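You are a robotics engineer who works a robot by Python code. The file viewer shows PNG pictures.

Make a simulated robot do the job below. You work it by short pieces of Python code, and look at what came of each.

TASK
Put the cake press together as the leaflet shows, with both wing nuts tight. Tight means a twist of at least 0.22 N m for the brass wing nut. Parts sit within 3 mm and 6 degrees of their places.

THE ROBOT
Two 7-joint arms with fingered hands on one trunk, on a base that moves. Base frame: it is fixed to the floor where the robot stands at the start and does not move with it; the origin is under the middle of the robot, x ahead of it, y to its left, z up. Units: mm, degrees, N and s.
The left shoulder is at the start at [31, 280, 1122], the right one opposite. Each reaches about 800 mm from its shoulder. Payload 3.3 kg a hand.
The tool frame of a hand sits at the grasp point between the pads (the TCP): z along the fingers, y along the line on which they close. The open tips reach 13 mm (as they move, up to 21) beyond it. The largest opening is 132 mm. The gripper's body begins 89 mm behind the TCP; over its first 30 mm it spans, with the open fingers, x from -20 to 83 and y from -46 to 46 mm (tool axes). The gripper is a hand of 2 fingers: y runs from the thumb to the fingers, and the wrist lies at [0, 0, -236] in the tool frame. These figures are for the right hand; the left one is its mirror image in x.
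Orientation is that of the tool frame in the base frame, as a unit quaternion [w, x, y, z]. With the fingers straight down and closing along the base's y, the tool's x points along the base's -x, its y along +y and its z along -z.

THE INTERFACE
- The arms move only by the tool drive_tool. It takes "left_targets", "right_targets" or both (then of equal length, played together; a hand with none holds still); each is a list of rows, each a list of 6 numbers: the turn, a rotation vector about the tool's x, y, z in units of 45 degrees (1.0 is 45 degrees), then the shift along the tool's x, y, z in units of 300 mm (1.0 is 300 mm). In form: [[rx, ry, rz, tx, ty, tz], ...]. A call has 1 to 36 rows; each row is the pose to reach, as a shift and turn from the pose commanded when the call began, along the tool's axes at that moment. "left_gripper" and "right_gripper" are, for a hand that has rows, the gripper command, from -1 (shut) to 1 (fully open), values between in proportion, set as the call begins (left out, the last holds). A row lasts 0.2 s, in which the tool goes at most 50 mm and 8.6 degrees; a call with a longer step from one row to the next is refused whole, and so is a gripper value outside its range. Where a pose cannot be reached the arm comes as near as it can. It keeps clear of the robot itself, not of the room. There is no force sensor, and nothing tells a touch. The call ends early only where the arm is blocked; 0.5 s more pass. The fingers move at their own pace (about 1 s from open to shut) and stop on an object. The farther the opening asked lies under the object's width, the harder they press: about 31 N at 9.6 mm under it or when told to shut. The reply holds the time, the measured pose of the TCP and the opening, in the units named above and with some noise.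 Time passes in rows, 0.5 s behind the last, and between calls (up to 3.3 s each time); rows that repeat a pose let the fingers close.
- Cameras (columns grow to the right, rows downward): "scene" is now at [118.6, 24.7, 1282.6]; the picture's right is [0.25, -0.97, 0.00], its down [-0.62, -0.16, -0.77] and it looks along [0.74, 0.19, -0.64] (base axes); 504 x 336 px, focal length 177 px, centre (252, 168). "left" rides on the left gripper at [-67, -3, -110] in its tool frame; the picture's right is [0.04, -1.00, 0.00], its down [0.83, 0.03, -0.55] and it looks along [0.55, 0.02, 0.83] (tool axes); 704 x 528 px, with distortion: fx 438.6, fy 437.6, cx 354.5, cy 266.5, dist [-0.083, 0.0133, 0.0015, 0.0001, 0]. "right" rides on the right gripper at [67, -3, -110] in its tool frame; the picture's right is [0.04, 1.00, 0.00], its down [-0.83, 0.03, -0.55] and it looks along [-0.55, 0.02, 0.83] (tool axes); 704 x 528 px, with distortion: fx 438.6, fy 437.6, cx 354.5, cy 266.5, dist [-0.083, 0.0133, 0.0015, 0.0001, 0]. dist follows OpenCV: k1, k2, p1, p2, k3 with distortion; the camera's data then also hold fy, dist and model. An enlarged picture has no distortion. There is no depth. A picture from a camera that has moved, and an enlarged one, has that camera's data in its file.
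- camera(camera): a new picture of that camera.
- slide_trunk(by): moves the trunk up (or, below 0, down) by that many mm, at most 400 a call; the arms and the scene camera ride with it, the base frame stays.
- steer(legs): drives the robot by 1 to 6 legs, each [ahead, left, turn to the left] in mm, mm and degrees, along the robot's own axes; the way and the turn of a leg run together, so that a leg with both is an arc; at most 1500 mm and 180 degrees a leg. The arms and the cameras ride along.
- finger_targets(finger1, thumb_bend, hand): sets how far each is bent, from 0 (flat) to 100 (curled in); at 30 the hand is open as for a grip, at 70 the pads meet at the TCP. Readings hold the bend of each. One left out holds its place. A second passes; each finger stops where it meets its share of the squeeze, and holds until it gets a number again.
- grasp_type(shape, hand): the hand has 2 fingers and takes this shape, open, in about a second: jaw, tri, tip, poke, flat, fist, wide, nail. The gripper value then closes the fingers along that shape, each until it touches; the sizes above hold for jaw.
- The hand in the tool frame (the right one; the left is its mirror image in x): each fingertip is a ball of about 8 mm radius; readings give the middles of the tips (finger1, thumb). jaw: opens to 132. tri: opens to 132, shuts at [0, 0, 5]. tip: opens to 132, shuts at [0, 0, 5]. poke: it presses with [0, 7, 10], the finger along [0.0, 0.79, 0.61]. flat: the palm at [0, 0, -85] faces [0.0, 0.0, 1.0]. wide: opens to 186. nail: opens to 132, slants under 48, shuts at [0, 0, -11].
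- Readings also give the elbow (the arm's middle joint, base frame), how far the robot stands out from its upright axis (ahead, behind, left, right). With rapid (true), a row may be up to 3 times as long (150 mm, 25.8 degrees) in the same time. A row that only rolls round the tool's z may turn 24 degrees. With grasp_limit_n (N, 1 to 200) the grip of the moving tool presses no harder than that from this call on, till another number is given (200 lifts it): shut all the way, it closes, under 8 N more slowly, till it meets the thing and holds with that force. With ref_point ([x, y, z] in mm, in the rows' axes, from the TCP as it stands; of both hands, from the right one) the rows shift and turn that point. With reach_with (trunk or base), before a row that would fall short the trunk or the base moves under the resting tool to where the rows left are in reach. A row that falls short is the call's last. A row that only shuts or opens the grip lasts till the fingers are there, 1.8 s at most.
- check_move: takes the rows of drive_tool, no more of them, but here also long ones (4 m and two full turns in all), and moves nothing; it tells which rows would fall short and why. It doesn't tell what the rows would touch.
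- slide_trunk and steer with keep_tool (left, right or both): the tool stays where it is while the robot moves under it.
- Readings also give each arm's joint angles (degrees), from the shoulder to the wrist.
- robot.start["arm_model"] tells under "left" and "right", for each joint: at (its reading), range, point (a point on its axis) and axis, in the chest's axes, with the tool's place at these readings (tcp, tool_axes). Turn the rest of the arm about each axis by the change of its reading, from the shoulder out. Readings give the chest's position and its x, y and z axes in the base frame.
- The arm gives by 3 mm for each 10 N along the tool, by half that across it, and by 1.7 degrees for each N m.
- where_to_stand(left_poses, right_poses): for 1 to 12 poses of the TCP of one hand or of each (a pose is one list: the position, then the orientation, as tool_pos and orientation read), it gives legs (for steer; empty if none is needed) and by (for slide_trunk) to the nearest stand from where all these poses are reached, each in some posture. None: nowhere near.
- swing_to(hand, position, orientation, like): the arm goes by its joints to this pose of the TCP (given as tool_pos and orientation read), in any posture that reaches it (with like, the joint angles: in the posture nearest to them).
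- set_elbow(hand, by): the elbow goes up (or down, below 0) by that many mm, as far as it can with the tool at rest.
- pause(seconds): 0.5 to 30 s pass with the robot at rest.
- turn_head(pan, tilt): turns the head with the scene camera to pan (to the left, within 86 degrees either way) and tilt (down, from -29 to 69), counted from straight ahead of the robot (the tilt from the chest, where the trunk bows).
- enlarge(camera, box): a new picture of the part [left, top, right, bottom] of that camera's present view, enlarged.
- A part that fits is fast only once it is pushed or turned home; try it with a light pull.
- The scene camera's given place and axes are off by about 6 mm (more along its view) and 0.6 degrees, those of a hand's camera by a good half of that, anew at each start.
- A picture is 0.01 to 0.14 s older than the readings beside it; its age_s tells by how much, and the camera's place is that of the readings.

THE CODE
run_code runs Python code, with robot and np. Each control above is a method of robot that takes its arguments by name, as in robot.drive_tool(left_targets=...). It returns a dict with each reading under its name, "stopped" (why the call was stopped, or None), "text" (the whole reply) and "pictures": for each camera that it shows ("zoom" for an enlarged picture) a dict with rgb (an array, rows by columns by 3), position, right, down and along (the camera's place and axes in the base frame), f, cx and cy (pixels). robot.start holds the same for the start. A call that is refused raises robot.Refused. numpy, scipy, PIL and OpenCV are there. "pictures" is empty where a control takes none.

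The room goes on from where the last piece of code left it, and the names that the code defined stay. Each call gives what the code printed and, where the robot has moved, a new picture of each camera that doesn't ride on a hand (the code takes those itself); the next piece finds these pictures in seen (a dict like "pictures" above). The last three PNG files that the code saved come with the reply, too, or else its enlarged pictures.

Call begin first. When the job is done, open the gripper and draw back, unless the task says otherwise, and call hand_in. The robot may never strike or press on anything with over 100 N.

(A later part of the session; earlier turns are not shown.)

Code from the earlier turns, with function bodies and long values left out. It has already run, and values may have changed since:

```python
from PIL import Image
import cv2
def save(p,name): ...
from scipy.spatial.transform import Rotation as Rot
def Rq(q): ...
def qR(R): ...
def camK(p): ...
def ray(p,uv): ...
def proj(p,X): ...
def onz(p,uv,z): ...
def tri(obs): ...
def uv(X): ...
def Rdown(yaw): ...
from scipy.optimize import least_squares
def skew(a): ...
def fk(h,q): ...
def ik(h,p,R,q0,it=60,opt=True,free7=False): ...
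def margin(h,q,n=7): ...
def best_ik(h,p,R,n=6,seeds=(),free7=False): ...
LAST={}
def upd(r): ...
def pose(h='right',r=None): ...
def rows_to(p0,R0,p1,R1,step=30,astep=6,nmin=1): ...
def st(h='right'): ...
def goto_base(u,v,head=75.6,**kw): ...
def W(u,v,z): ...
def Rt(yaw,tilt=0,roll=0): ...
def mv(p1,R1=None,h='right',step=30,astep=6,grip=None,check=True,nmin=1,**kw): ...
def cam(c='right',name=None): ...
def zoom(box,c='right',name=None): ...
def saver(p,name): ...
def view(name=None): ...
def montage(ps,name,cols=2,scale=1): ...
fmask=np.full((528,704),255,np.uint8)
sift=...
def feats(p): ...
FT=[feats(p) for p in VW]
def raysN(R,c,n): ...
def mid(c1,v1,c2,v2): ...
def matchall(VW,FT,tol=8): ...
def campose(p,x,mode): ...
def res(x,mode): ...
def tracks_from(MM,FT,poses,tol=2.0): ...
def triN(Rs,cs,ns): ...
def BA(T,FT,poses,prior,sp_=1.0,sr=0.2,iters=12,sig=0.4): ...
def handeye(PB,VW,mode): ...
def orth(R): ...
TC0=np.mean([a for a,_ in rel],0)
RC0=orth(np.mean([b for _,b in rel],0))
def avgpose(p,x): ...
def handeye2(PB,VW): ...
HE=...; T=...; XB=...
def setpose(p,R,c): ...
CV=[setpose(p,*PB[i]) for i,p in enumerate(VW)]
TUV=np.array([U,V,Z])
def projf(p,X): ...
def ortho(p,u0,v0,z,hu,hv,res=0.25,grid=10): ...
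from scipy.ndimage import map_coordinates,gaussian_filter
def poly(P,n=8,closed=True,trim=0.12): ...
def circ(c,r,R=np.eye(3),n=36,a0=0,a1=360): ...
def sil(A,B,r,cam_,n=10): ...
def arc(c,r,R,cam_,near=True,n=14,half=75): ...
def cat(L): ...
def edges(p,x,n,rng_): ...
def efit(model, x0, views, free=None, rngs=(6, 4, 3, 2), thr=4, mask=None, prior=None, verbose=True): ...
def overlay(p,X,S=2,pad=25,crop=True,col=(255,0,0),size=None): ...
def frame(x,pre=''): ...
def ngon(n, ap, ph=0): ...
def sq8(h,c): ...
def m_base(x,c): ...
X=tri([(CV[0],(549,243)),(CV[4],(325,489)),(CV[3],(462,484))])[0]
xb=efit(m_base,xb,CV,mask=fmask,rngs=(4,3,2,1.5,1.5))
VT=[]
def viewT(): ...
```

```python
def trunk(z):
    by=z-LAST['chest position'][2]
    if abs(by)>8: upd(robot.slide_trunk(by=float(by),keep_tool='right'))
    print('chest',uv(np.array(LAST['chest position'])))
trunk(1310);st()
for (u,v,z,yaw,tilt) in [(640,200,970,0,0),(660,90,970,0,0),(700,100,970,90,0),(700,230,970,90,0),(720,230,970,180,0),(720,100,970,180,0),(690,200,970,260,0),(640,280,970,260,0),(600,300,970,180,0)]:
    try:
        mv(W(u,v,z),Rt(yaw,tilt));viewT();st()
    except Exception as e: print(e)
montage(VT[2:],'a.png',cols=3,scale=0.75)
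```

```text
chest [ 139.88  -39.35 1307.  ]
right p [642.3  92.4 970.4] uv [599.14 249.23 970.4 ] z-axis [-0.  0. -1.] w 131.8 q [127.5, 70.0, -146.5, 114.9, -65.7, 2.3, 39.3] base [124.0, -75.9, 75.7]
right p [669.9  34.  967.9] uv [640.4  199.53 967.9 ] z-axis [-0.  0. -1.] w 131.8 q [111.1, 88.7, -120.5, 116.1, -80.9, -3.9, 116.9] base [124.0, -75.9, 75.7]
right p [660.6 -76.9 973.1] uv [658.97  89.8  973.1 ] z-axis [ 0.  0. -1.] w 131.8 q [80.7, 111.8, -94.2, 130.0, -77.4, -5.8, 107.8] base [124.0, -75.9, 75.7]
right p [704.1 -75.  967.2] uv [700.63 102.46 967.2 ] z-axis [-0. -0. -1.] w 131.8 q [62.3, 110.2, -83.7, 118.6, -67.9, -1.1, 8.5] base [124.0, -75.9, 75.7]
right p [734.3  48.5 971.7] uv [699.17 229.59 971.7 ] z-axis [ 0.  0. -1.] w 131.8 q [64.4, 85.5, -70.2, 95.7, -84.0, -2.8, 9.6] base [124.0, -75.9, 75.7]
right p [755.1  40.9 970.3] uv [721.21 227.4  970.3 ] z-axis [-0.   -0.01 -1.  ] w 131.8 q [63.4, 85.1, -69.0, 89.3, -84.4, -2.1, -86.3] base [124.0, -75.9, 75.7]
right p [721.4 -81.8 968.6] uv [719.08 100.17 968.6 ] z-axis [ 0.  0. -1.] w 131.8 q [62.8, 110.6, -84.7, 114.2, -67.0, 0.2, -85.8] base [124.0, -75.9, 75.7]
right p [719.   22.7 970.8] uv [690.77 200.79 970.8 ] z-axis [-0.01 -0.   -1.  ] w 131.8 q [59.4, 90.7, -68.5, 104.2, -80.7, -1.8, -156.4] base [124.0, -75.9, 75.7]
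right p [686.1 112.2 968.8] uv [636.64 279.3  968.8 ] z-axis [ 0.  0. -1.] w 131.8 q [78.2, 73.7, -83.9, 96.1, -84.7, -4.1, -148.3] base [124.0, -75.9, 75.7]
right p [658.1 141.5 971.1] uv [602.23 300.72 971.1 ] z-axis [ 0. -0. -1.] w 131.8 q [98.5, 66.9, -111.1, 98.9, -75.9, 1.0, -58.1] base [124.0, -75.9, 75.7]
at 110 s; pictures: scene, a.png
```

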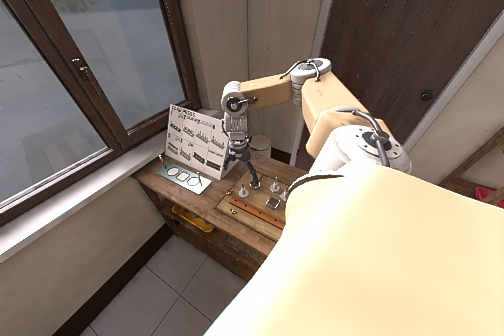

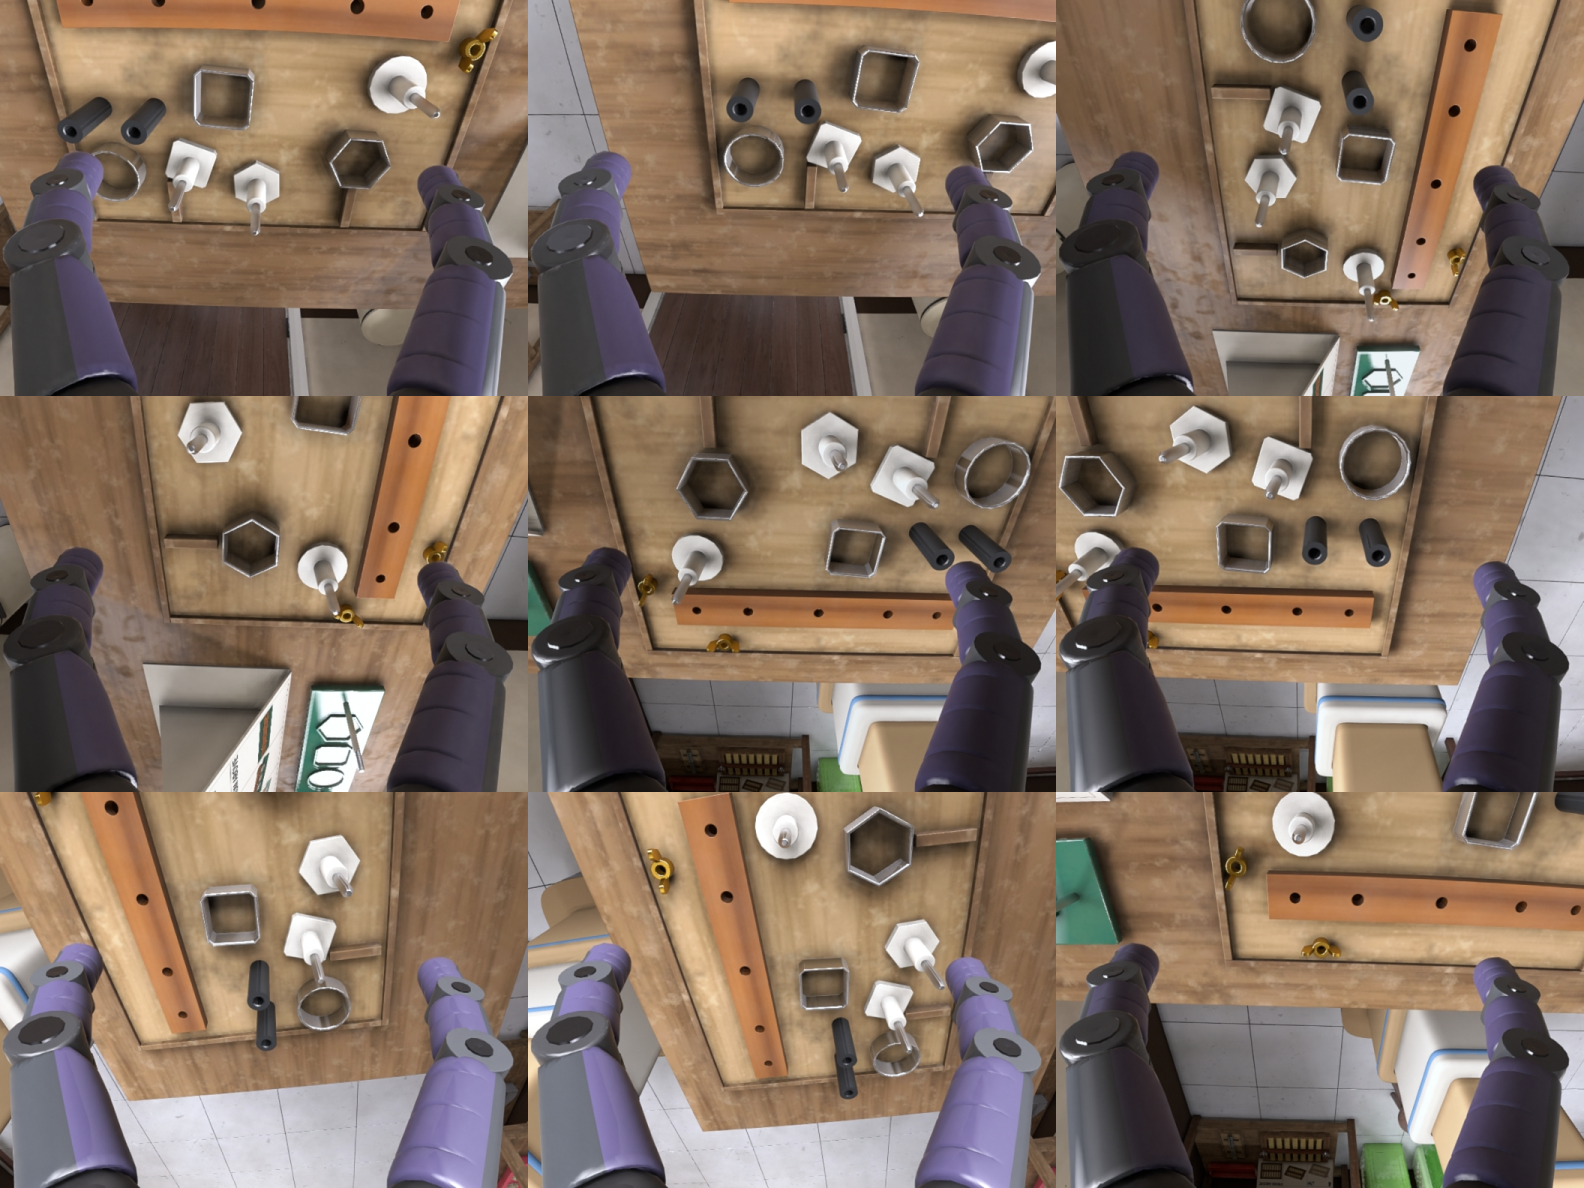

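```python
FTT=[feats(p) for p in VT]
VTc=[setpose(p,*avgpose(p,HE)) for p in VT]
MMT=matchall(VTc,FTT,tol=3)
P0=[avgpose(p,HE) for p in VT]
TT=tracks_from(MMT,FTT,P0,tol=2);PT,XT,e,pi,ci=BA(TT,FTT,P0,P0,sp_=0.4,sr=0.05)
print(len(TT),np.median(e));print(np.array([PT[i][1]-P0[i][1] for i in range(len(VT))]).T)
CT=[setpose(p,*PT[i]) for i,p in enumerate(VT)]
XU2=XT@TUV.T;h=np.histogram(XU2[:,2],np.arange(770,810,1));print([(int(a),int(b)) for a,b in zip(h[1],h[0]) if b])
Image.fromarray(ortho(CT[2],660,200,786,140,215,0.3)).save('a.png')
Image.fromarray(ortho(CT[4],660,200,786,140,215,0.3)).save('b.png')
```

```text
944 0.21849957140692605
[[ 0.07  0.4   0.15 -0.03 -0.46  0.19 -0.69 -0.04 -0.47  1.22 -0.33]
 [ 0.49 -0.09 -0.35  0.23 -0.52 -0.73  0.03  0.35  0.66 -0.08  0.02]
 [ 0.2  -0.34  0.29  0.19  0.35 -0.8  -0.71 -0.25  0.12  1.1  -0.16]]
[(776, 2), (777, 5), (778, 18), (779, 184), (780, 197), (781, 16), (782, 2), (784, 2), (785, 1), (786, 1), (787, 5), (788, 10), (789, 113), (790, 277), (791, 16), (792, 7), (793, 6), (794, 6), (795, 19), (796, 16), (797, 3), (798, 7), (799, 5), (800, 2), (801, 2), (802, 3), (803, 5), (804, 3), (807, 1)]
at 110 s; pictures: a.png, b.png
```

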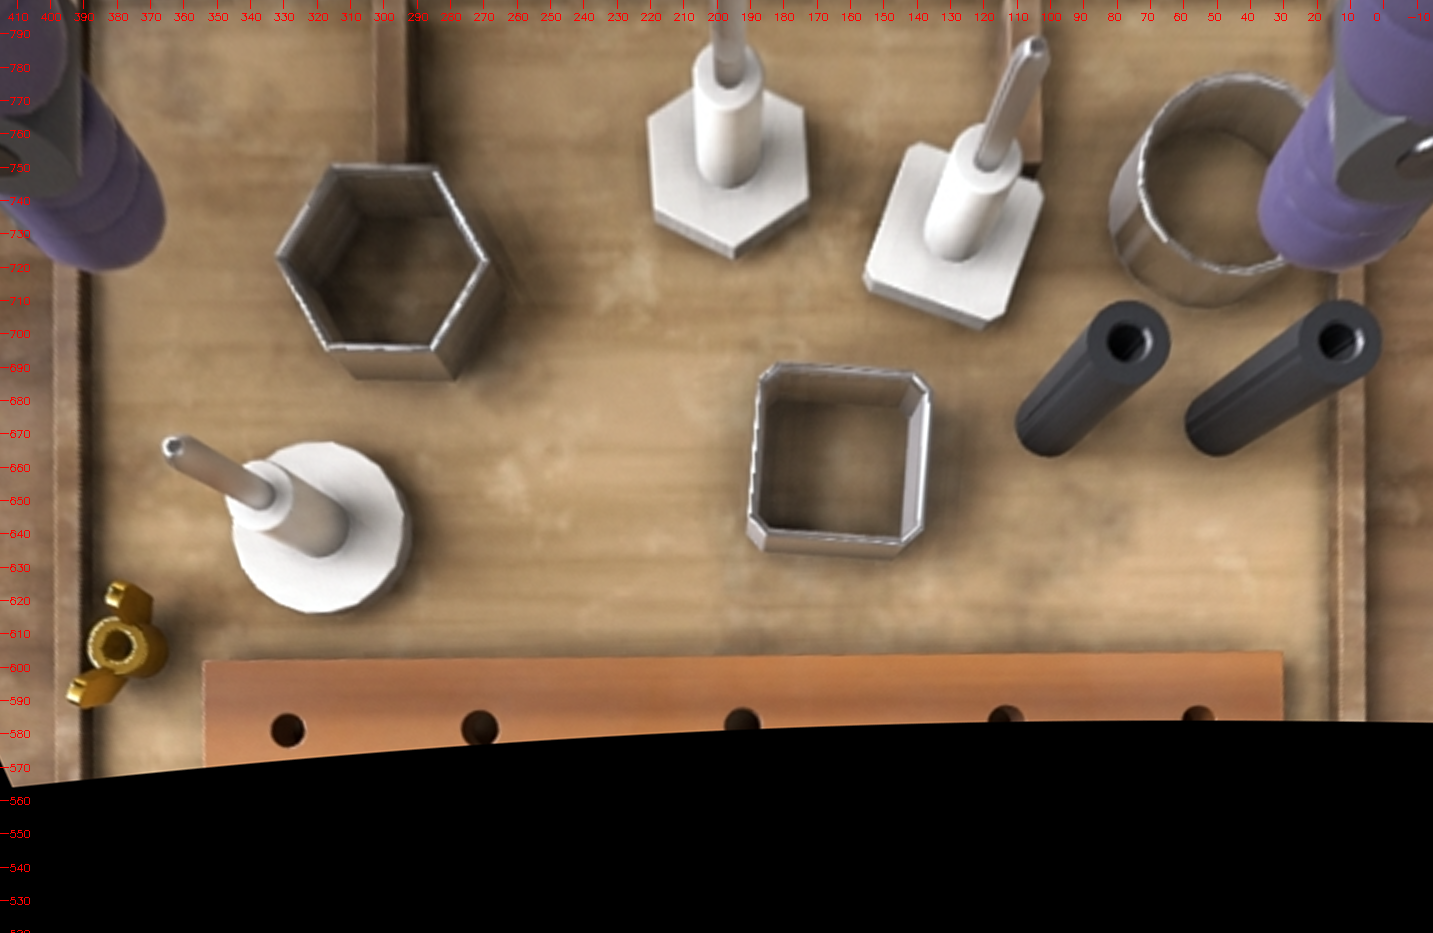

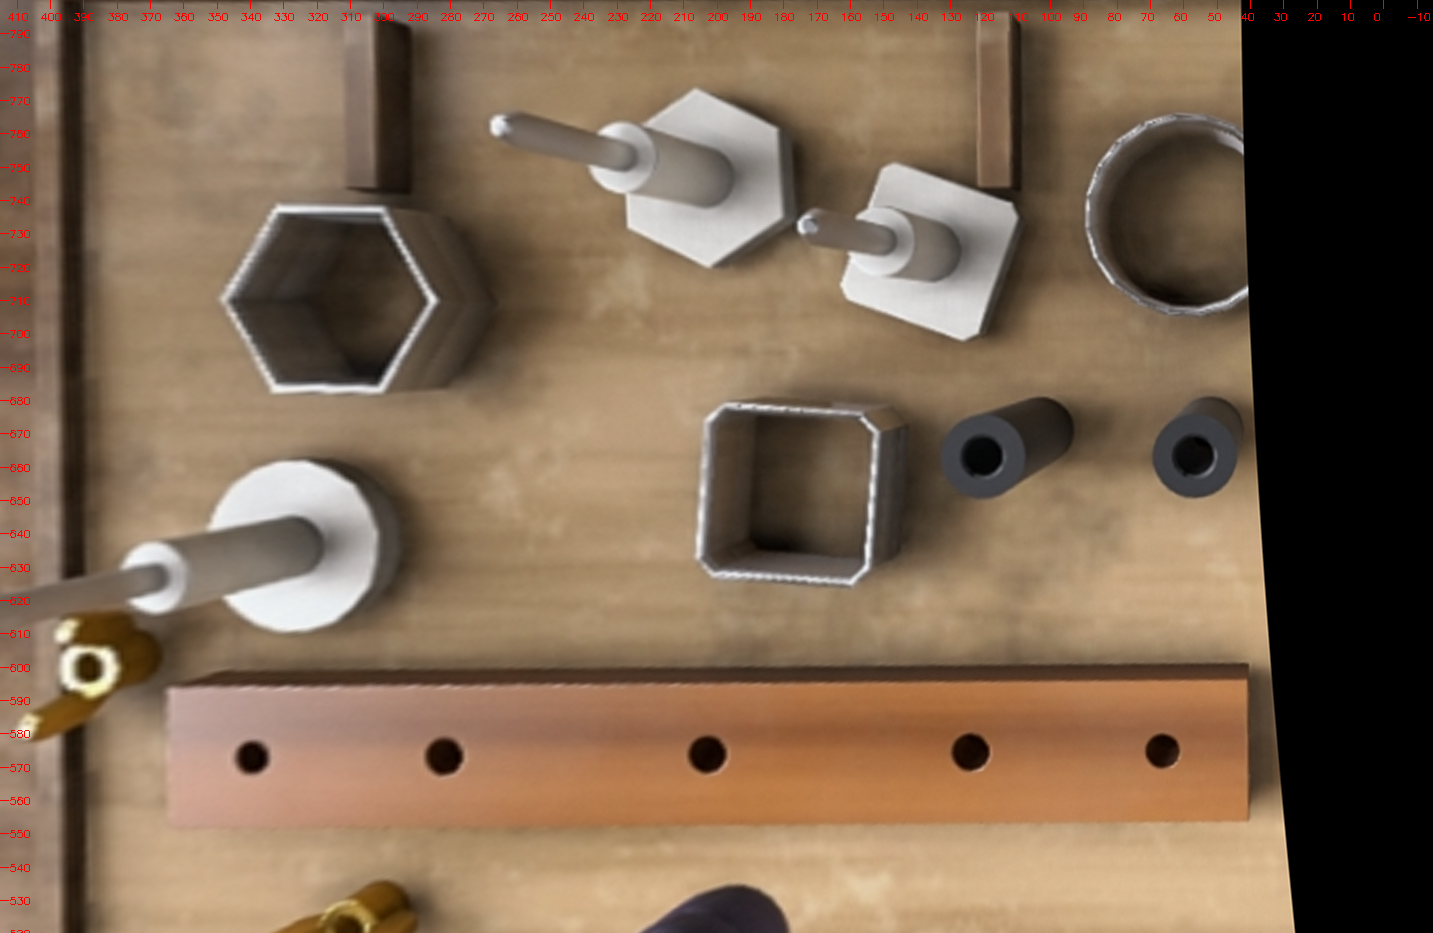

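```python
def tri2(a,b):
    A=W(800-a[1]*.3,415-a[0]*.3,786);B=W(800-b[1]*.3,415-b[0]*.3,786)
    X,e=tri([(CT[2],projf(CT[2],A)),(CT[4],projf(CT[4],B))]);return uv(X),e
pp=dict(hex=((383,258),(330,299)),sq=((840,453),(787,493)),rd=((1240,172),(1185,214)),sp1=((1340,342),(1194,455)),sp2=((1127,343),(983,456)),Rc=((262,495),(155,578)),Rp=((319,527),(294,545)),Hc=((728,72),(623,157)),Hp=((728,163),(704,177)),St=((1032,47),(808,226)),Sc=((987,158),(882,241)),Sp=((954,232),(930,251)),bar=((742,725),(707,753)),bh1=((288,730),(252,757)),n2=((117,646),(89,667)))
for k,(a,b) in pp.items(): print(k,*tri2(a,b))
```

```text
hex [709.6  291.06 812.01] [0.1, 0.1]
sq [656.41 166.09 811.83] [0.2, 0.2]
rd [732.67  57.12 812.9 ] [0.1, 0.1]
sp1 [671.65  51.94 848.23] [0.2, 0.2]
sp2 [671.48 102.08 847.78] [0.0, 0.0]
Rc [639.01 313.75 834.16] [0.1, 0.1]
Rp [639.2  314.27 798.45] [0.2, 0.2]
Hc [744.87 196.56 834.22] [0.2, 0.2]
Hp [744.82 196.9  797.31] [0.5, 0.5]
St [723.74 132.16 872.49] [0.2, 0.2]
Sc [723.68 131.56 833.87] [0.0, 0.0]
Sp [723.78 131.69 798.52] [0.0, 0.0]
bar [581.98 192.66 803.94] [0.0, 0.0]
bh1 [580.71 320.73 803.9 ] [0.1, 0.1]
n2 [604.77 371.26 800.08] [0.1, 0.1]
at 110 s; pictures: none, as the robot has not moved
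```

```python
ZF=790.1
def shape(kind,a,c=None):
    if kind=='hex': return ngon(6,a,90)
    if kind=='sq': return sq8(a,c)
    return ngon(20,a,0)
def nearpoly(P,R,o,cam_,near=True,n=4,lim=0.15):
    X,D=poly(np.array(P)@R.T+o,n);return X,D
def m_mould(kind):
    def m(x,c):
        o,R=frame(x);T=lambda P:np.array(P,float)@R.T+o;L=[]
        for t in(0,x['t']):
            if kind=='rd': L.append(circ(T([0,0,x['H']]),x['a']-t,R,48))
            else: L.append(poly(T(shape(kind,x['a']-t,x.get('c',0)-0.586*t)+[0,0,x['H']]),6 if kind=='hex' else 5))
        return cat(L)
    return m
def m_plunger(kind):
    def m(x,c):
        o,R=frame(x);T=lambda P:np.array(P,float)@R.T+o;L=[]
        if kind=='rd': L.append(circ(T([0,0,x['h']]),x['a'],R,36))
        else: L.append(poly(T(shape(kind,x['a'],x.get('c',0))+[0,0,x['h']]),6 if kind=='hex' else 4))
        L.append(sil(T([0,0,x['h']+5]),T([0,0,x['hc']-3]),x['rc'],c,6))
        L.append(circ(T([0,0,x['hc']]),x['rc'],R,16))
        L.append(sil(T([0,0,x['hc']+6]),T([0,0,x['H']-8]),x['r'],c,8))
        return cat(L)
    return m
def m_spacer(x,c):
    o,R=frame(x);T=lambda P:np.array(P,float)@R.T+o
    return cat([circ(T([0,0,x['H']]),x['a'],R,24),circ(T([0,0,x['H']]),x['r'],R,16),sil(T([0,0,4]),T([0,0,x['H']-4]),x['a'],c,10),arc(T([0,0,0]),x['a'],R,c,True,8,60)])
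def m_bar(x,c):
    o,R=frame(x);T=lambda P:np.array(P,float)@R.T+o;a,b,H=x['a'],x['b'],x['H']
    L=[poly(T([(a,b,H),(-a,b,H),(-a,-b,H),(a,-b,H)]),20)]
    for y,r in((x['s'],x['r1']),(-x['s'],x['r1']),(x['d'],x['r2']),(0,x['r2']),(-x['d'],x['r2'])): L.append(circ(T([0,y,H]),r,R,16))
    return cat(L)
O={};MD={}
O['mh']=dict(u=709.6,v=291.06,z=ZF,yaw=30,a=25.8,t=1.5,H=22);MD['mh']=m_mould('hex')
O['ms']=dict(u=656.4,v=166.1,z=ZF,yaw=-3,a=24.5,c=5,t=1.5,H=22);MD['ms']=m_mould('sq')
O['mr']=dict(u=732.7,v=57.1,z=ZF,yaw=0,a=28,t=1.5,H=22);MD['mr']=m_mould('rd')
pl=dict(z=ZF,h=8,hc=44,rc=9,r=4,H=83)
O['pr']=dict(pl,u=639.1,v=314,yaw=0,a=25);MD['pr']=m_plunger('rd')
O['ph']=dict(pl,u=744.8,v=196.7,yaw=2,a=22.7);MD['ph']=m_plunger('hex')
O['ps']=dict(pl,u=723.7,v=131.6,yaw=-18,a=21,c=4);MD['ps']=m_plunger('sq')
O['s1']=dict(u=671.6,v=52,z=ZF,H=58,a=10,r=5);O['s2']=dict(O['s1'],u=671.5,v=102.1);MD['s1']=MD['s2']=m_spacer
O['bar']=dict(u=582,v=192.6,z=ZF,yaw=0.5,a=20,b=152,H=14,s=128.3,d=74.2,r1=4.7,r2=5.3);MD['bar']=m_bar
ims=[]
for k in O:
    fr=[f for f in O[k] if f not in('z',) and not(f=='yaw' and k in('mr','pr')) and not(f=='H' and k[0]=='p')]
    print(k,end=' ');O[k]=efit(MD[k],O[k],CT,free=fr,mask=fmask,rngs=(3,2,1.5,1.2))
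    ims.append(overlay(CT[3 if k not in('bar','pr') else 2],MD[k](O[k],CT[3 if k not in('bar','pr') else 2]['position'])[0],size=450,pad=12))
montage(ims,'a.png',cols=3)
```

```text
mh {'u': 709.8, 'v': 292.08, 'yaw': 29.09, 'a': 25.58, 't': 1.76, 'H': 21.47} n 630 med 0.34
ms {'u': 656.43, 'v': 166.34, 'yaw': -3.89, 'a': 23.94, 'c': 5.02, 't': 1.91, 'H': 21.45} n 711 med 0.38
mr {'u': 732.88, 'v': 57.38, 'a': 27.59, 't': 2.0, 'H': 21.9} n 601 med 0.37
pr {'h': 8.99, 'hc': 44.06, 'rc': 8.81, 'r': 3.94, 'u': 639.05, 'v': 314.35, 'a': 24.43} n 666 med 0.2
ph {'h': 8.96, 'hc': 43.52, 'rc': 8.95, 'r': 3.94, 'u': 744.83, 'v': 196.75, 'yaw': 3.79, 'a': 22.36} n 709 med 0.19
ps {'h': 9.05, 'hc': 43.61, 'rc': 8.93, 'r': 3.97, 'u': 723.76, 'v': 131.76, 'yaw': -19.43, 'a': 20.88, 'c': 3.24} n 500 med 0.16
s1 {'u': 671.73, 'v': 51.93, 'H': 57.98, 'a': 9.89, 'r': 4.47} n 439 med 0.2
s2 {'u': 671.54, 'v': 102.0, 'H': 58.05, 'a': 9.87, 'r': 4.57} n 507 med 0.18
bar {'u': 581.66, 'v': 192.57, 'yaw': 0.47, 'a': 19.95, 'b': 152.23, 'H': 13.98, 's': 128.22, 'd': 74.12, 'r1': 4.61, 'r2': 5.13} n 1191 med 0.16
at 110 s; pictures: a.png
```

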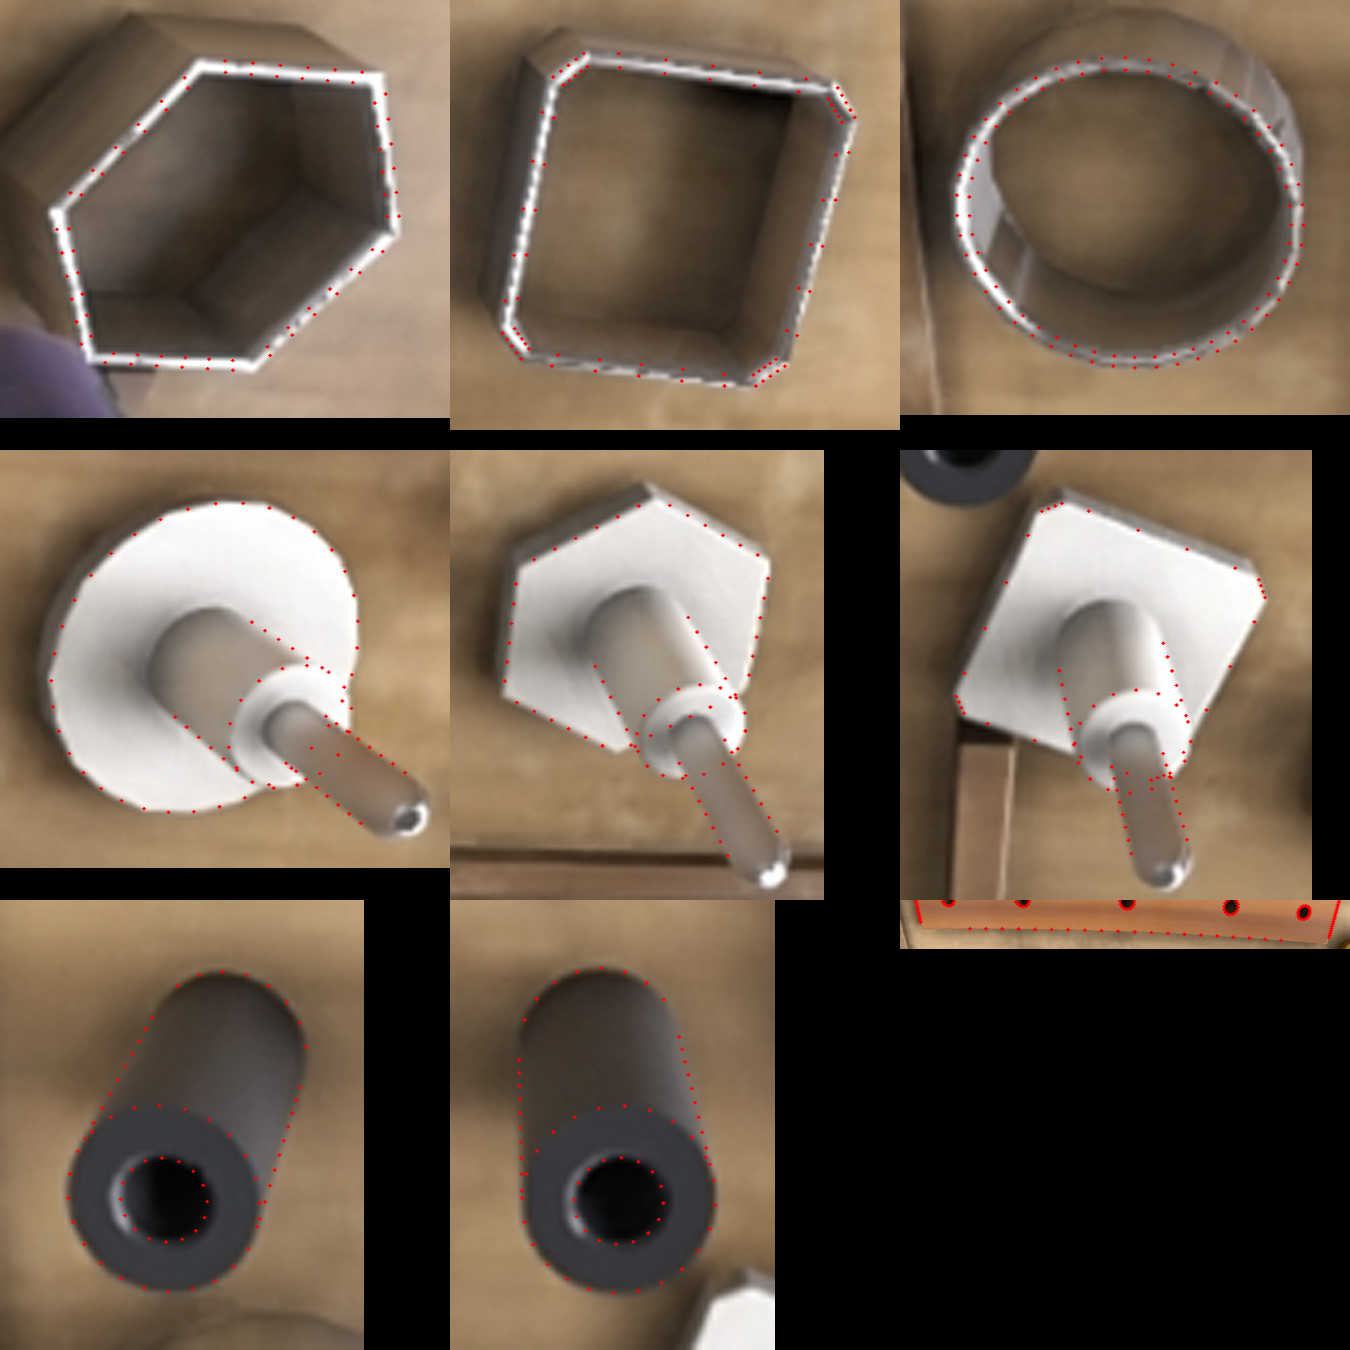

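```python
def grip(g,h='right',n=6,**kw):
    r=upd(robot.drive_tool(**{h+'_targets':[[0,0,0,0,0,0]]*n,h+'_gripper':float(g)},**kw));return r[h+'_width'],r[h+'_fingertips'],r[h+'_bend']
mv(W(520,320,1020),Rt(222,-25));st()
upd(robot.turn_head(pan=-45,tilt=45))
def toolplane(p,h='right',res=0.4,hy=100,z0=-130,z1=40,x=0):
    t,R=pose(h);ys=np.arange(-hy,hy,res);zs=np.arange(z0,z1,res)
    X=t+ys[None,:,None]*R[:,1]+zs[:,None,None]*R[:,2]+x*R[:,0];m=projf(p,X).astype(np.float32)
    im=cv2.remap(p['rgb'],m[...,0],m[...,1],cv2.INTER_CUBIC)
    for y in range(-hy,hy,20): cv2.line(im,(int((y+hy)/res),0),(int((y+hy)/res),2000),(0,255,0) if y else (255,0,0),1)
    for z in range(-120,z1,20): cv2.line(im,(0,int((z-z0)/res)),(2000,int((z-z0)/res)),(0,255,0) if z else (255,0,0),1)
    return im
def zoomat(X,half,c='scene',name=None):
    p=cam(c);a=projf(p,X);H,Wd=p['rgb'].shape[:2];hy=half*H/Wd
    x=np.clip(a[0],half,Wd-half);y=np.clip(a[1],hy,H-hy)
    return zoom([x-half,y-hy,x+half,y+hy],c,name)
ims=[]
for g in (0.5,0.1,-0.2,-0.5,-0.75,-1):
    print(g,grip(g));t,R=pose();ims.append(toolplane(zoomat(t-45*R[:,2],55)))
montage(ims,'a.png',cols=3)
```

```text
right p [ 581.7  179.2 1020.4] uv [ 518.86  318.23 1020.4 ] z-axis [ 0.37  0.2  -0.91] w 131.8 q [114.7, 41.0, -129.8, 129.5, -77.4, -19.2, -47.1] base [124.0, -75.9, 75.7]
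0.5 (95.3, [[0.0, 57.0, 4.8], [0.2, -58.0, 4.8]], [40.0, 42.0])
0.1 (72.0, [[0.6, 43.4, 4.2], [-0.4, -43.9, 5.1]], [48.0, 48.0])
-0.2 (53.4, [[0.2, 33.6, 5.2], [-0.5, -35.7, 3.7]], [54.0, 54.0])
-0.5 (31.5, [[-0.1, 23.2, 4.8], [-1.0, -24.7, 4.6]], [60.0, 61.0])
-0.75 (15.7, [[-0.2, 15.7, 5.0], [0.4, -16.7, 4.9]], [65.0, 66.0])
-1 (0.2, [[0.7, 7.7, 4.9], [-0.6, -3.5, 4.7]], [71.0, 70.0])
at 126 s; pictures: scene, a.png
```

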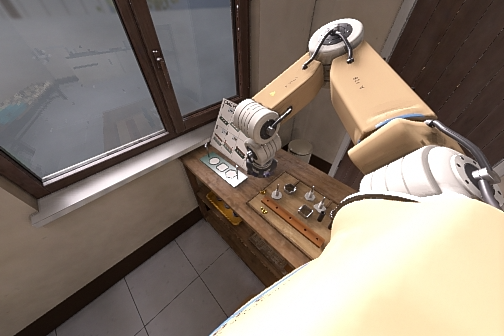

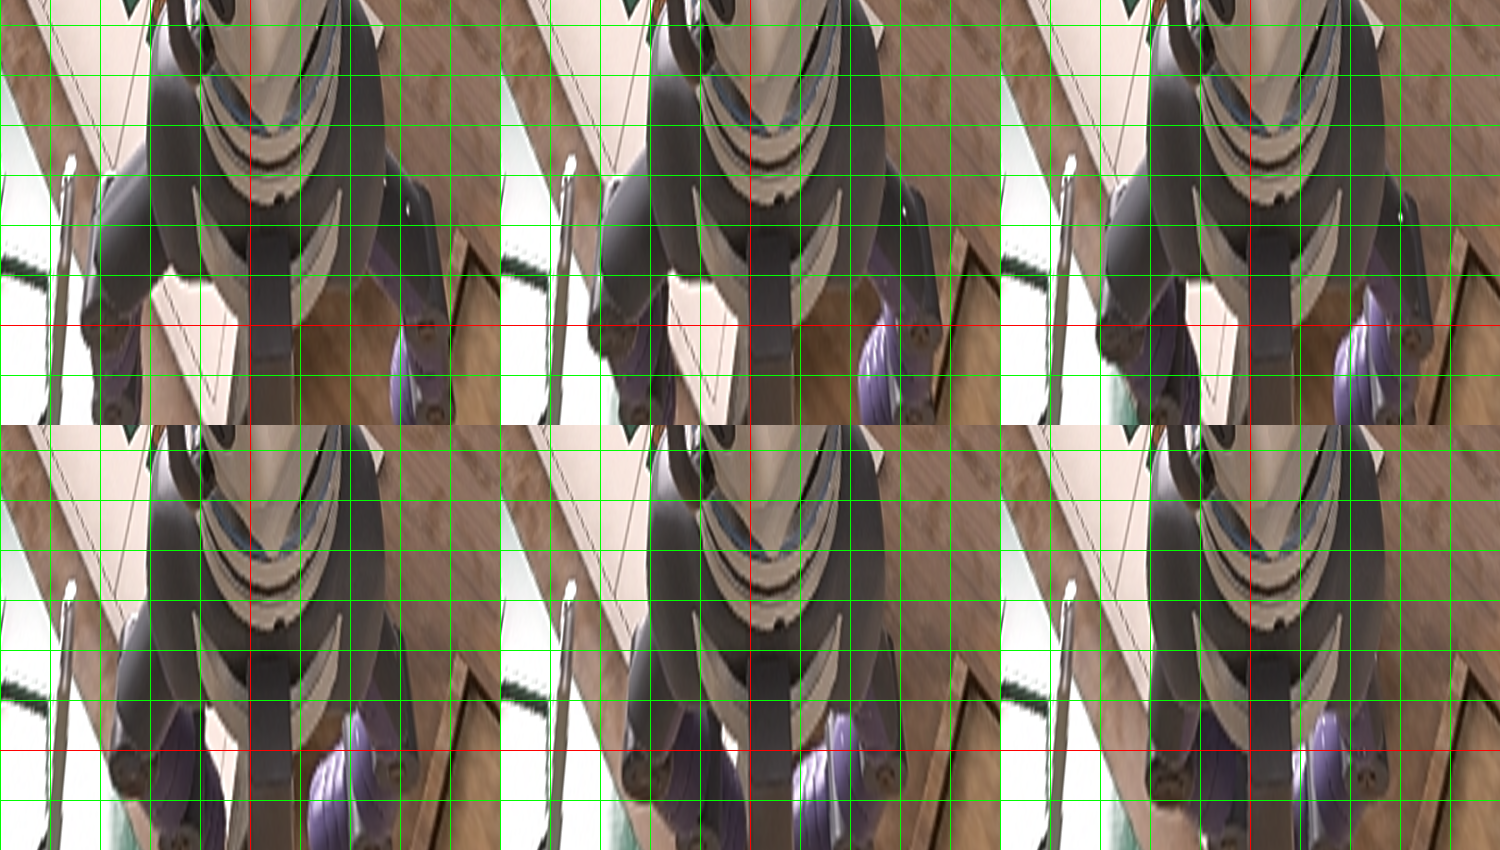

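```python
mv(W(490,320,1030),Rt(228,25));st()
ims=[]
for g in (0.1,-0.2,-0.5,-0.75):
    print(g,grip(g));t,R=pose();ims.append(toolplane(zoomat(t-45*R[:,2],55),z0=-110,z1=50))
for s in('nail','tip'):
    upd(robot.grasp_type(shape=s,hand='right'));print(s,grip(-0.6));t,R=pose();ims.append(toolplane(zoomat(t-45*R[:,2],55),z0=-110,z1=50))
upd(robot.grasp_type(shape='jaw',hand='right'))
montage(ims,'a.png',cols=3)
```

```text
right p [ 555.4  188.9 1029.7] uv [ 490.97  321.09 1029.7 ] z-axis [-0.35 -0.23 -0.91] w 0.2 q [109.1, 41.0, -130.0, 77.2, -73.4, 43.5, -106.6] base [124.0, -75.9, 75.7]
0.1 (72.2, [[0.2, 44.3, 5.4], [0.6, -44.6, 4.8]], [48.0, 48.0])
-0.2 (53.0, [[-0.3, 34.6, 4.9], [0.5, -34.8, 4.7]], [54.0, 54.0])
-0.5 (33.4, [[-0.1, 24.5, 5.2], [0.0, -25.1, 4.5]], [60.0, 60.0])
-0.75 (17.1, [[-0.4, 16.2, 4.5], [0.1, -17.2, 4.8]], [65.0, 65.0])
nail (29.8, [[0.5, 22.1, -11.6], [0.4, -21.9, -12.0]], [67.0, 52.0])
tip (26.2, [[0.1, 21.4, 5.3], [0.3, -22.2, 4.5]], [62.0, 62.0])
at 146 s; pictures: scene, a.png
```

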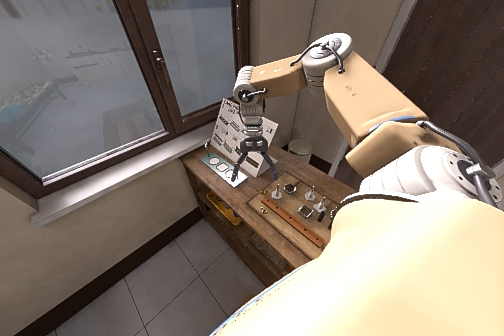

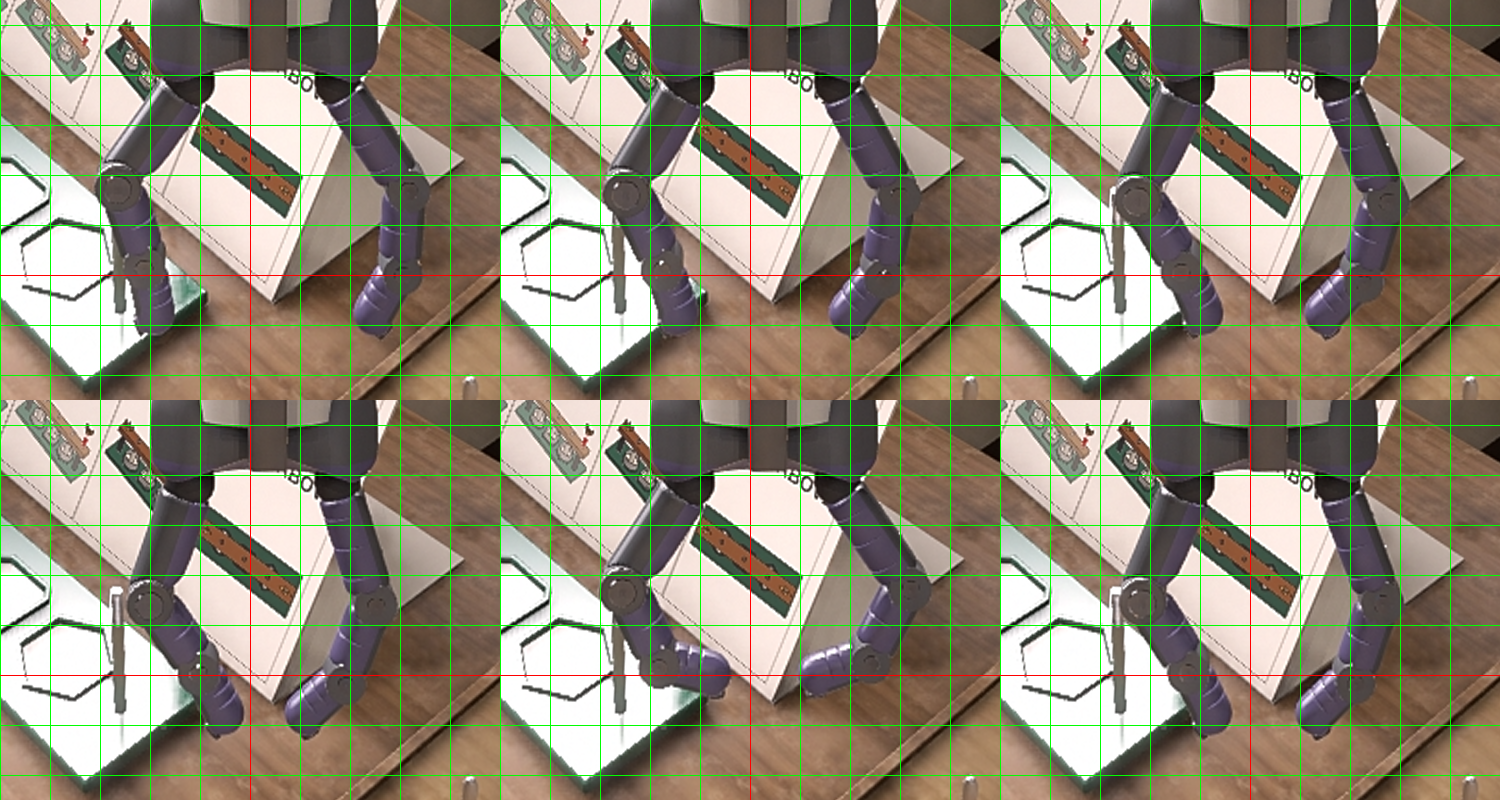

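```python
def mkmap(T,FT,X,keep):
    D=[];P=[]
    for k,g in enumerate(T):
        if keep[k]:
            for i,a in g: D.append(FT[i][2][a]);P.append(X[k])
    return np.array(D),np.array(P)
XU=XB@TUV.T;XU2=XT@TUV.T
kb=(abs(XU[:,2]-780.2)<1.5)|((XU[:,0]>640)&(XU[:,1]>470))
kt=(abs(XU2[:,2]-780.1)<1.5)|(abs(XU2[:,2]-790.1)<1.5)
MAPB=mkmap(T,FT,XB,kb);MAPT=mkmap(TT,FTT,XT,kt)
print('leaflet',np.polyfit(XU[(XU[:,0]>640)&(XU[:,1]>480)&(XU[:,2]>790),2],XU[(XU[:,0]>640)&(XU[:,1]>480)&(XU[:,2]>790),0],1)@np.array([[780,880,1000],[1,1,1]]))
RCM=RC0@Rot.from_rotvec(HE[:3],degrees=True).as_matrix();TCM=TC0+RC0@HE[3:6]
def cam2tool(R,c):
    Rt_=R@RCM.T;return c-Rt_@TCM,Rt_
def locate(p,MAP=None,verbose=False):
    R0,c0=avgpose(p,HE)
    if MAP is None: MAP=MAPB if uv(p['tool'][0])[1]>440 else MAPT
    g=cv2.cvtColor(p['rgb'],cv2.COLOR_RGB2GRAY);k,d=sift.detectAndCompute(g,None)
    d=np.sqrt(d/(d.sum(1,keepdims=True)+1e-9)).astype(np.float32);xy=np.array([x.pt for x in k])
    q=setpose(p,R0,c0);D,P=MAP;a=projf(q,P);dep=(P-c0)@R0[:,2]
    Yn=(P-c0)@R0;ok=(dep>40)&(a[:,0]>0)&(a[:,0]<704)&(a[:,1]>0)&(a[:,1]<528)&(np.hypot(Yn[:,0],Yn[:,1])<1.3*dep)
    D,P,a=D[ok],P[ok],a[ok];n=0
    if len(D)>5:
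        S=d@D.T;S[np.linalg.norm(xy[:,None]-a[None],axis=-1)>10]=0
        j=S.argmax(1);good=S.max(1)>0.90;Pm=P[j[good]];xm=xy[good];n=len(Pm)
    def po(y): return R0@Rot.from_rotvec(y[:3],degrees=True).as_matrix(),c0+y[3:]
    y=np.zeros(6);inl=0
    if n>=6:
        w=np.ones(n)
        for sc in(4,2,1,0.7,0.7):
            def f(y): return np.r_[((projf(setpose(p,*po(y)),Pm)-xm)*w[:,None]).ravel()/0.6,y[:3]/0.05,y[3:]/0.42]
            e=np.linalg.norm(projf(setpose(p,*po(y)),Pm)-xm,axis=1);w=1/(1+(e/sc)**2)
            y=least_squares(f,y).x
        inl=int((e<1).sum())
    q=setpose(p,*po(y));q['true']=cam2tool(*po(y));q['inl']=inl
    if verbose: print('loc',inl,'/',n,y)
    return q
def meas(verbose=False,name=None,wait=0.5):
    if wait: upd(robot.pause(seconds=wait))
    return locate(cam(name=name),verbose=verbose)
def zq(q,box,name=None):  # enlarged picture with the corrected pose of q (arm at rest)
    z=zoom(box,name=name);R=camK(q)[2];R0=orth(camK(cam())[2]);Rz=orth(camK(z)[2])
    z=setpose(z,R@R0.T@Rz,q['position']);z['sc']=z['f']/438.6/1.5;z['true']=q['true'];return z
def zq_at(q,X,half,name=None):
    a=projf(q,X);hy=half*.75;x=np.clip(a[0],half,704-half);y=np.clip(a[1],hy,528-hy)
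    return zq(q,[x-half,y-hy,x+half,y+hy],name)
def delta(dp,dR=np.eye(3),Rtool=None,n=None,step=10,astep=4,**kw):
    R=pose()[1] if Rtool is None else Rtool
    rows=rows_to(np.zeros(3),R,np.array(dp,float),dR@R,step,astep,n or 1)
    return upd(robot.drive_tool(right_targets=rows,**kw))
def goto(p1,R1,tol=0.35,atol=0.2,it=4,first=True,**kw):
    if first: mv(p1,R1,**kw)
    for i in range(it+1):
        q=meas();t,R=q['true'];e=p1-t;a=Rot.from_matrix(R1@R.T).as_rotvec(degrees=True)
        print(' err',uv(e),uv(a),'inl',q['inl'])
        if (abs(e).max()<tol and abs(a).max()<atol) or i==it: break
        delta(e,R1@R.T,R)
    return q
def finger_spheres(w):
    pts=[(w/2+8,5,8.5),(29+(w-17)*.4,-14,10),(45+(w-17)*.22,-48,11),(25,-88,12)];S=[]
    for a,b in zip(pts[:-1],pts[1:]):
        for t in np.linspace(0,1,6):
            y,z,r=np.array(a)*(1-t)+np.array(b)*t;S+=[(0,y,z,r),(0,-y,z,r)]
    return np.array(S)
def obstacles(skip=()):
    C=[]
    for k,o in O.items():
        if k in skip: continue
        if k[0]=='m': C.append((k,o['u'],o['v'],30,o['z']+22))
        if k[0]=='p': C+=[(k,o['u'],o['v'],27,o['z']+9),(k,o['u'],o['v'],9,o['z']+44),(k,o['u'],o['v'],4,o['z']+83)]
        if k[0]=='s': C.append((k,o['u'],o['v'],10,o['z']+58))
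        if k=='bar': C+=[(k,o['u'],o['v']+y,20,o['z']+14) for y in range(-140,141,10)]
    C+=[('rib',u,v,4.5,803) for u in range(745,790,5) for v in(296,110)]+[('rim',u,v,4.5,797) for u in range(500,790,5) for v in(15,391)]
    return C
def clearance(u,v,z,yaw,w,skip):
    S=finger_spheres(w);P=(S[:,:3]@Rt(yaw).T+W(u,v,z))@TUV.T;best=(99,'')
    for k,cu,cv,r,top in obstacles(skip):
        d=np.hypot(np.maximum(np.hypot(P[:,0]-cu,P[:,1]-cv)-r,0),np.maximum(P[:,2]-top,0))-S[:,3]
        best=min(best,(round(float(d.min()),1),k))
    return best
for k,w in(('mr',66),('ms',60),('mh',63)):
    o=O[k];print(k,[(y,clearance(o['u'],o['v'],ZF+16+5,y,w,[k])) for y in range(0,180,15)])
q=meas(True)
```

```text
leaflet [651.46 708.62 777.22]
mr [(0, (0.6, 'rim')), (15, (0.6, 'rim')), (30, (1.0, 'rim')), (45, (3.6, 's2')), (60, (2.4, 's2')), (75, (1.0, 's1')), (90, (-10.6, 's1')), (105, (-7.6, 's1')), (120, (5.4, 's1')), (135, (4.3, 'rim')), (150, (1.0, 'rim')), (165, (0.6, 'rib'))]
ms [(0, (-0.9, 's2')), (15, (-5.6, 's2')), (30, (1.7, 's2')), (45, (7.3, 'ps')), (60, (4.4, 'ps')), (75, (5.7, 'ps')), (90, (7.6, 'bar')), (105, (8.7, 'bar')), (120, (12.3, 'bar')), (135, (18.4, 'bar')), (150, (24.8, 's2')), (165, (11.3, 's2'))]
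mh [(0, (30.0, 'ph')), (15, (26.3, 'ph')), (30, (17.8, 'pr')), (45, (9.1, 'pr')), (60, (3.4, 'pr')), (75, (1.8, 'rib')), (90, (-5.4, 'rib')), (105, (-4.7, 'rib')), (120, (3.3, 'rib')), (135, (12.3, 'rib')), (150, (21.2, 'rib')), (165, (29.5, 'rib'))]
loc 107 / 143 [ 0.04  0.01 -0.02  0.15  0.41 -0.11]
at 146 s; pictures: scene
```

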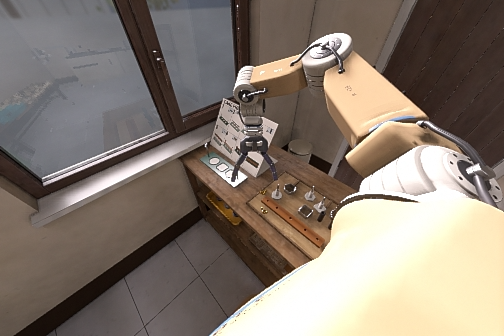

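```python
def gw(w): return w/66-1
def stand_for(u,v,rad=370,mindx=170):
    du=u-417;dx=max(mindx,np.sqrt(max(0,rad**2-du**2)));goto_base(135,v-dx-10)
def fitobj(k,views,free=('u','v','yaw'),x=None,rngs=(4,2,1.2),**kw):
    return efit(MD[k],x or O[k],views,free=list(free),rngs=rngs,**kw)
def show(k,x,ps,name='a.png',size=700,extra=None,pad=20):
    ims=[]
    for p in ps:
        X=MD[k](x,p['position'])[0]
        if extra is not None: X=np.r_[X,extra]
        ims.append(overlay(p,X,size=size,pad=pad*int(max(1,p.get('sc',1)))))
    montage(ims,name,cols=min(2,len(ims)))
mv(W(600,300,980),Rt(130,0));mv(W(680,292,950),Rt(29.1,0),grip=gw(64));st()
stand_for(710,292);trunk(1270)
o=O['mh'];q=goto(W(o['u'],o['v'],900),Rt(29.1));st()
x=fitobj('mh',[q],free=('u','v','yaw'))
save(q,'b.png');show('mh',x,[q])
```

```text
right p [732.  113.2 949.2] uv [680.85 291.68 949.2 ] z-axis [ 0. -0. -1.] w 64.3 q [97.7, 71.3, -115.9, 84.8, -71.2, 3.9, 74.3] base [124.0, -75.9, 75.7]
base [136.67  53.98] 75.4
chest [ 136.72   61.84 1271.6 ]
 err [-2.29 -0.62  2.52] [ 0.06  0.07 -0.17] inl 115
 err [ 0.38  0.64 -0.46] [ 0.05 -0.02  0.29] inl 128
 err [ 0.92 -0.72 -0.07] [ 0.08 -0.04 -0.23] inl 127
 err [-0.02 -0.37  0.63] [-0.21  0.26  0.3 ] inl 121
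 err [-0.23 -0.14 -0.4 ] [-0.04 -0.3  -0.07] inl 132
right p [760.2 107.2 900.6] uv [709.66 292.89 900.6 ] z-axis [-0.01  0.   -1.  ] w 64.3 q [97.9, 91.5, -113.0, 98.3, -74.3, -2.2, 67.3] base [145.8, 18.2, 75.4]
{'u': 710.28, 'v': 291.94, 'yaw': 27.45} n 69 med 0.5
at 164 s; pictures: scene, b.png, a.png
```

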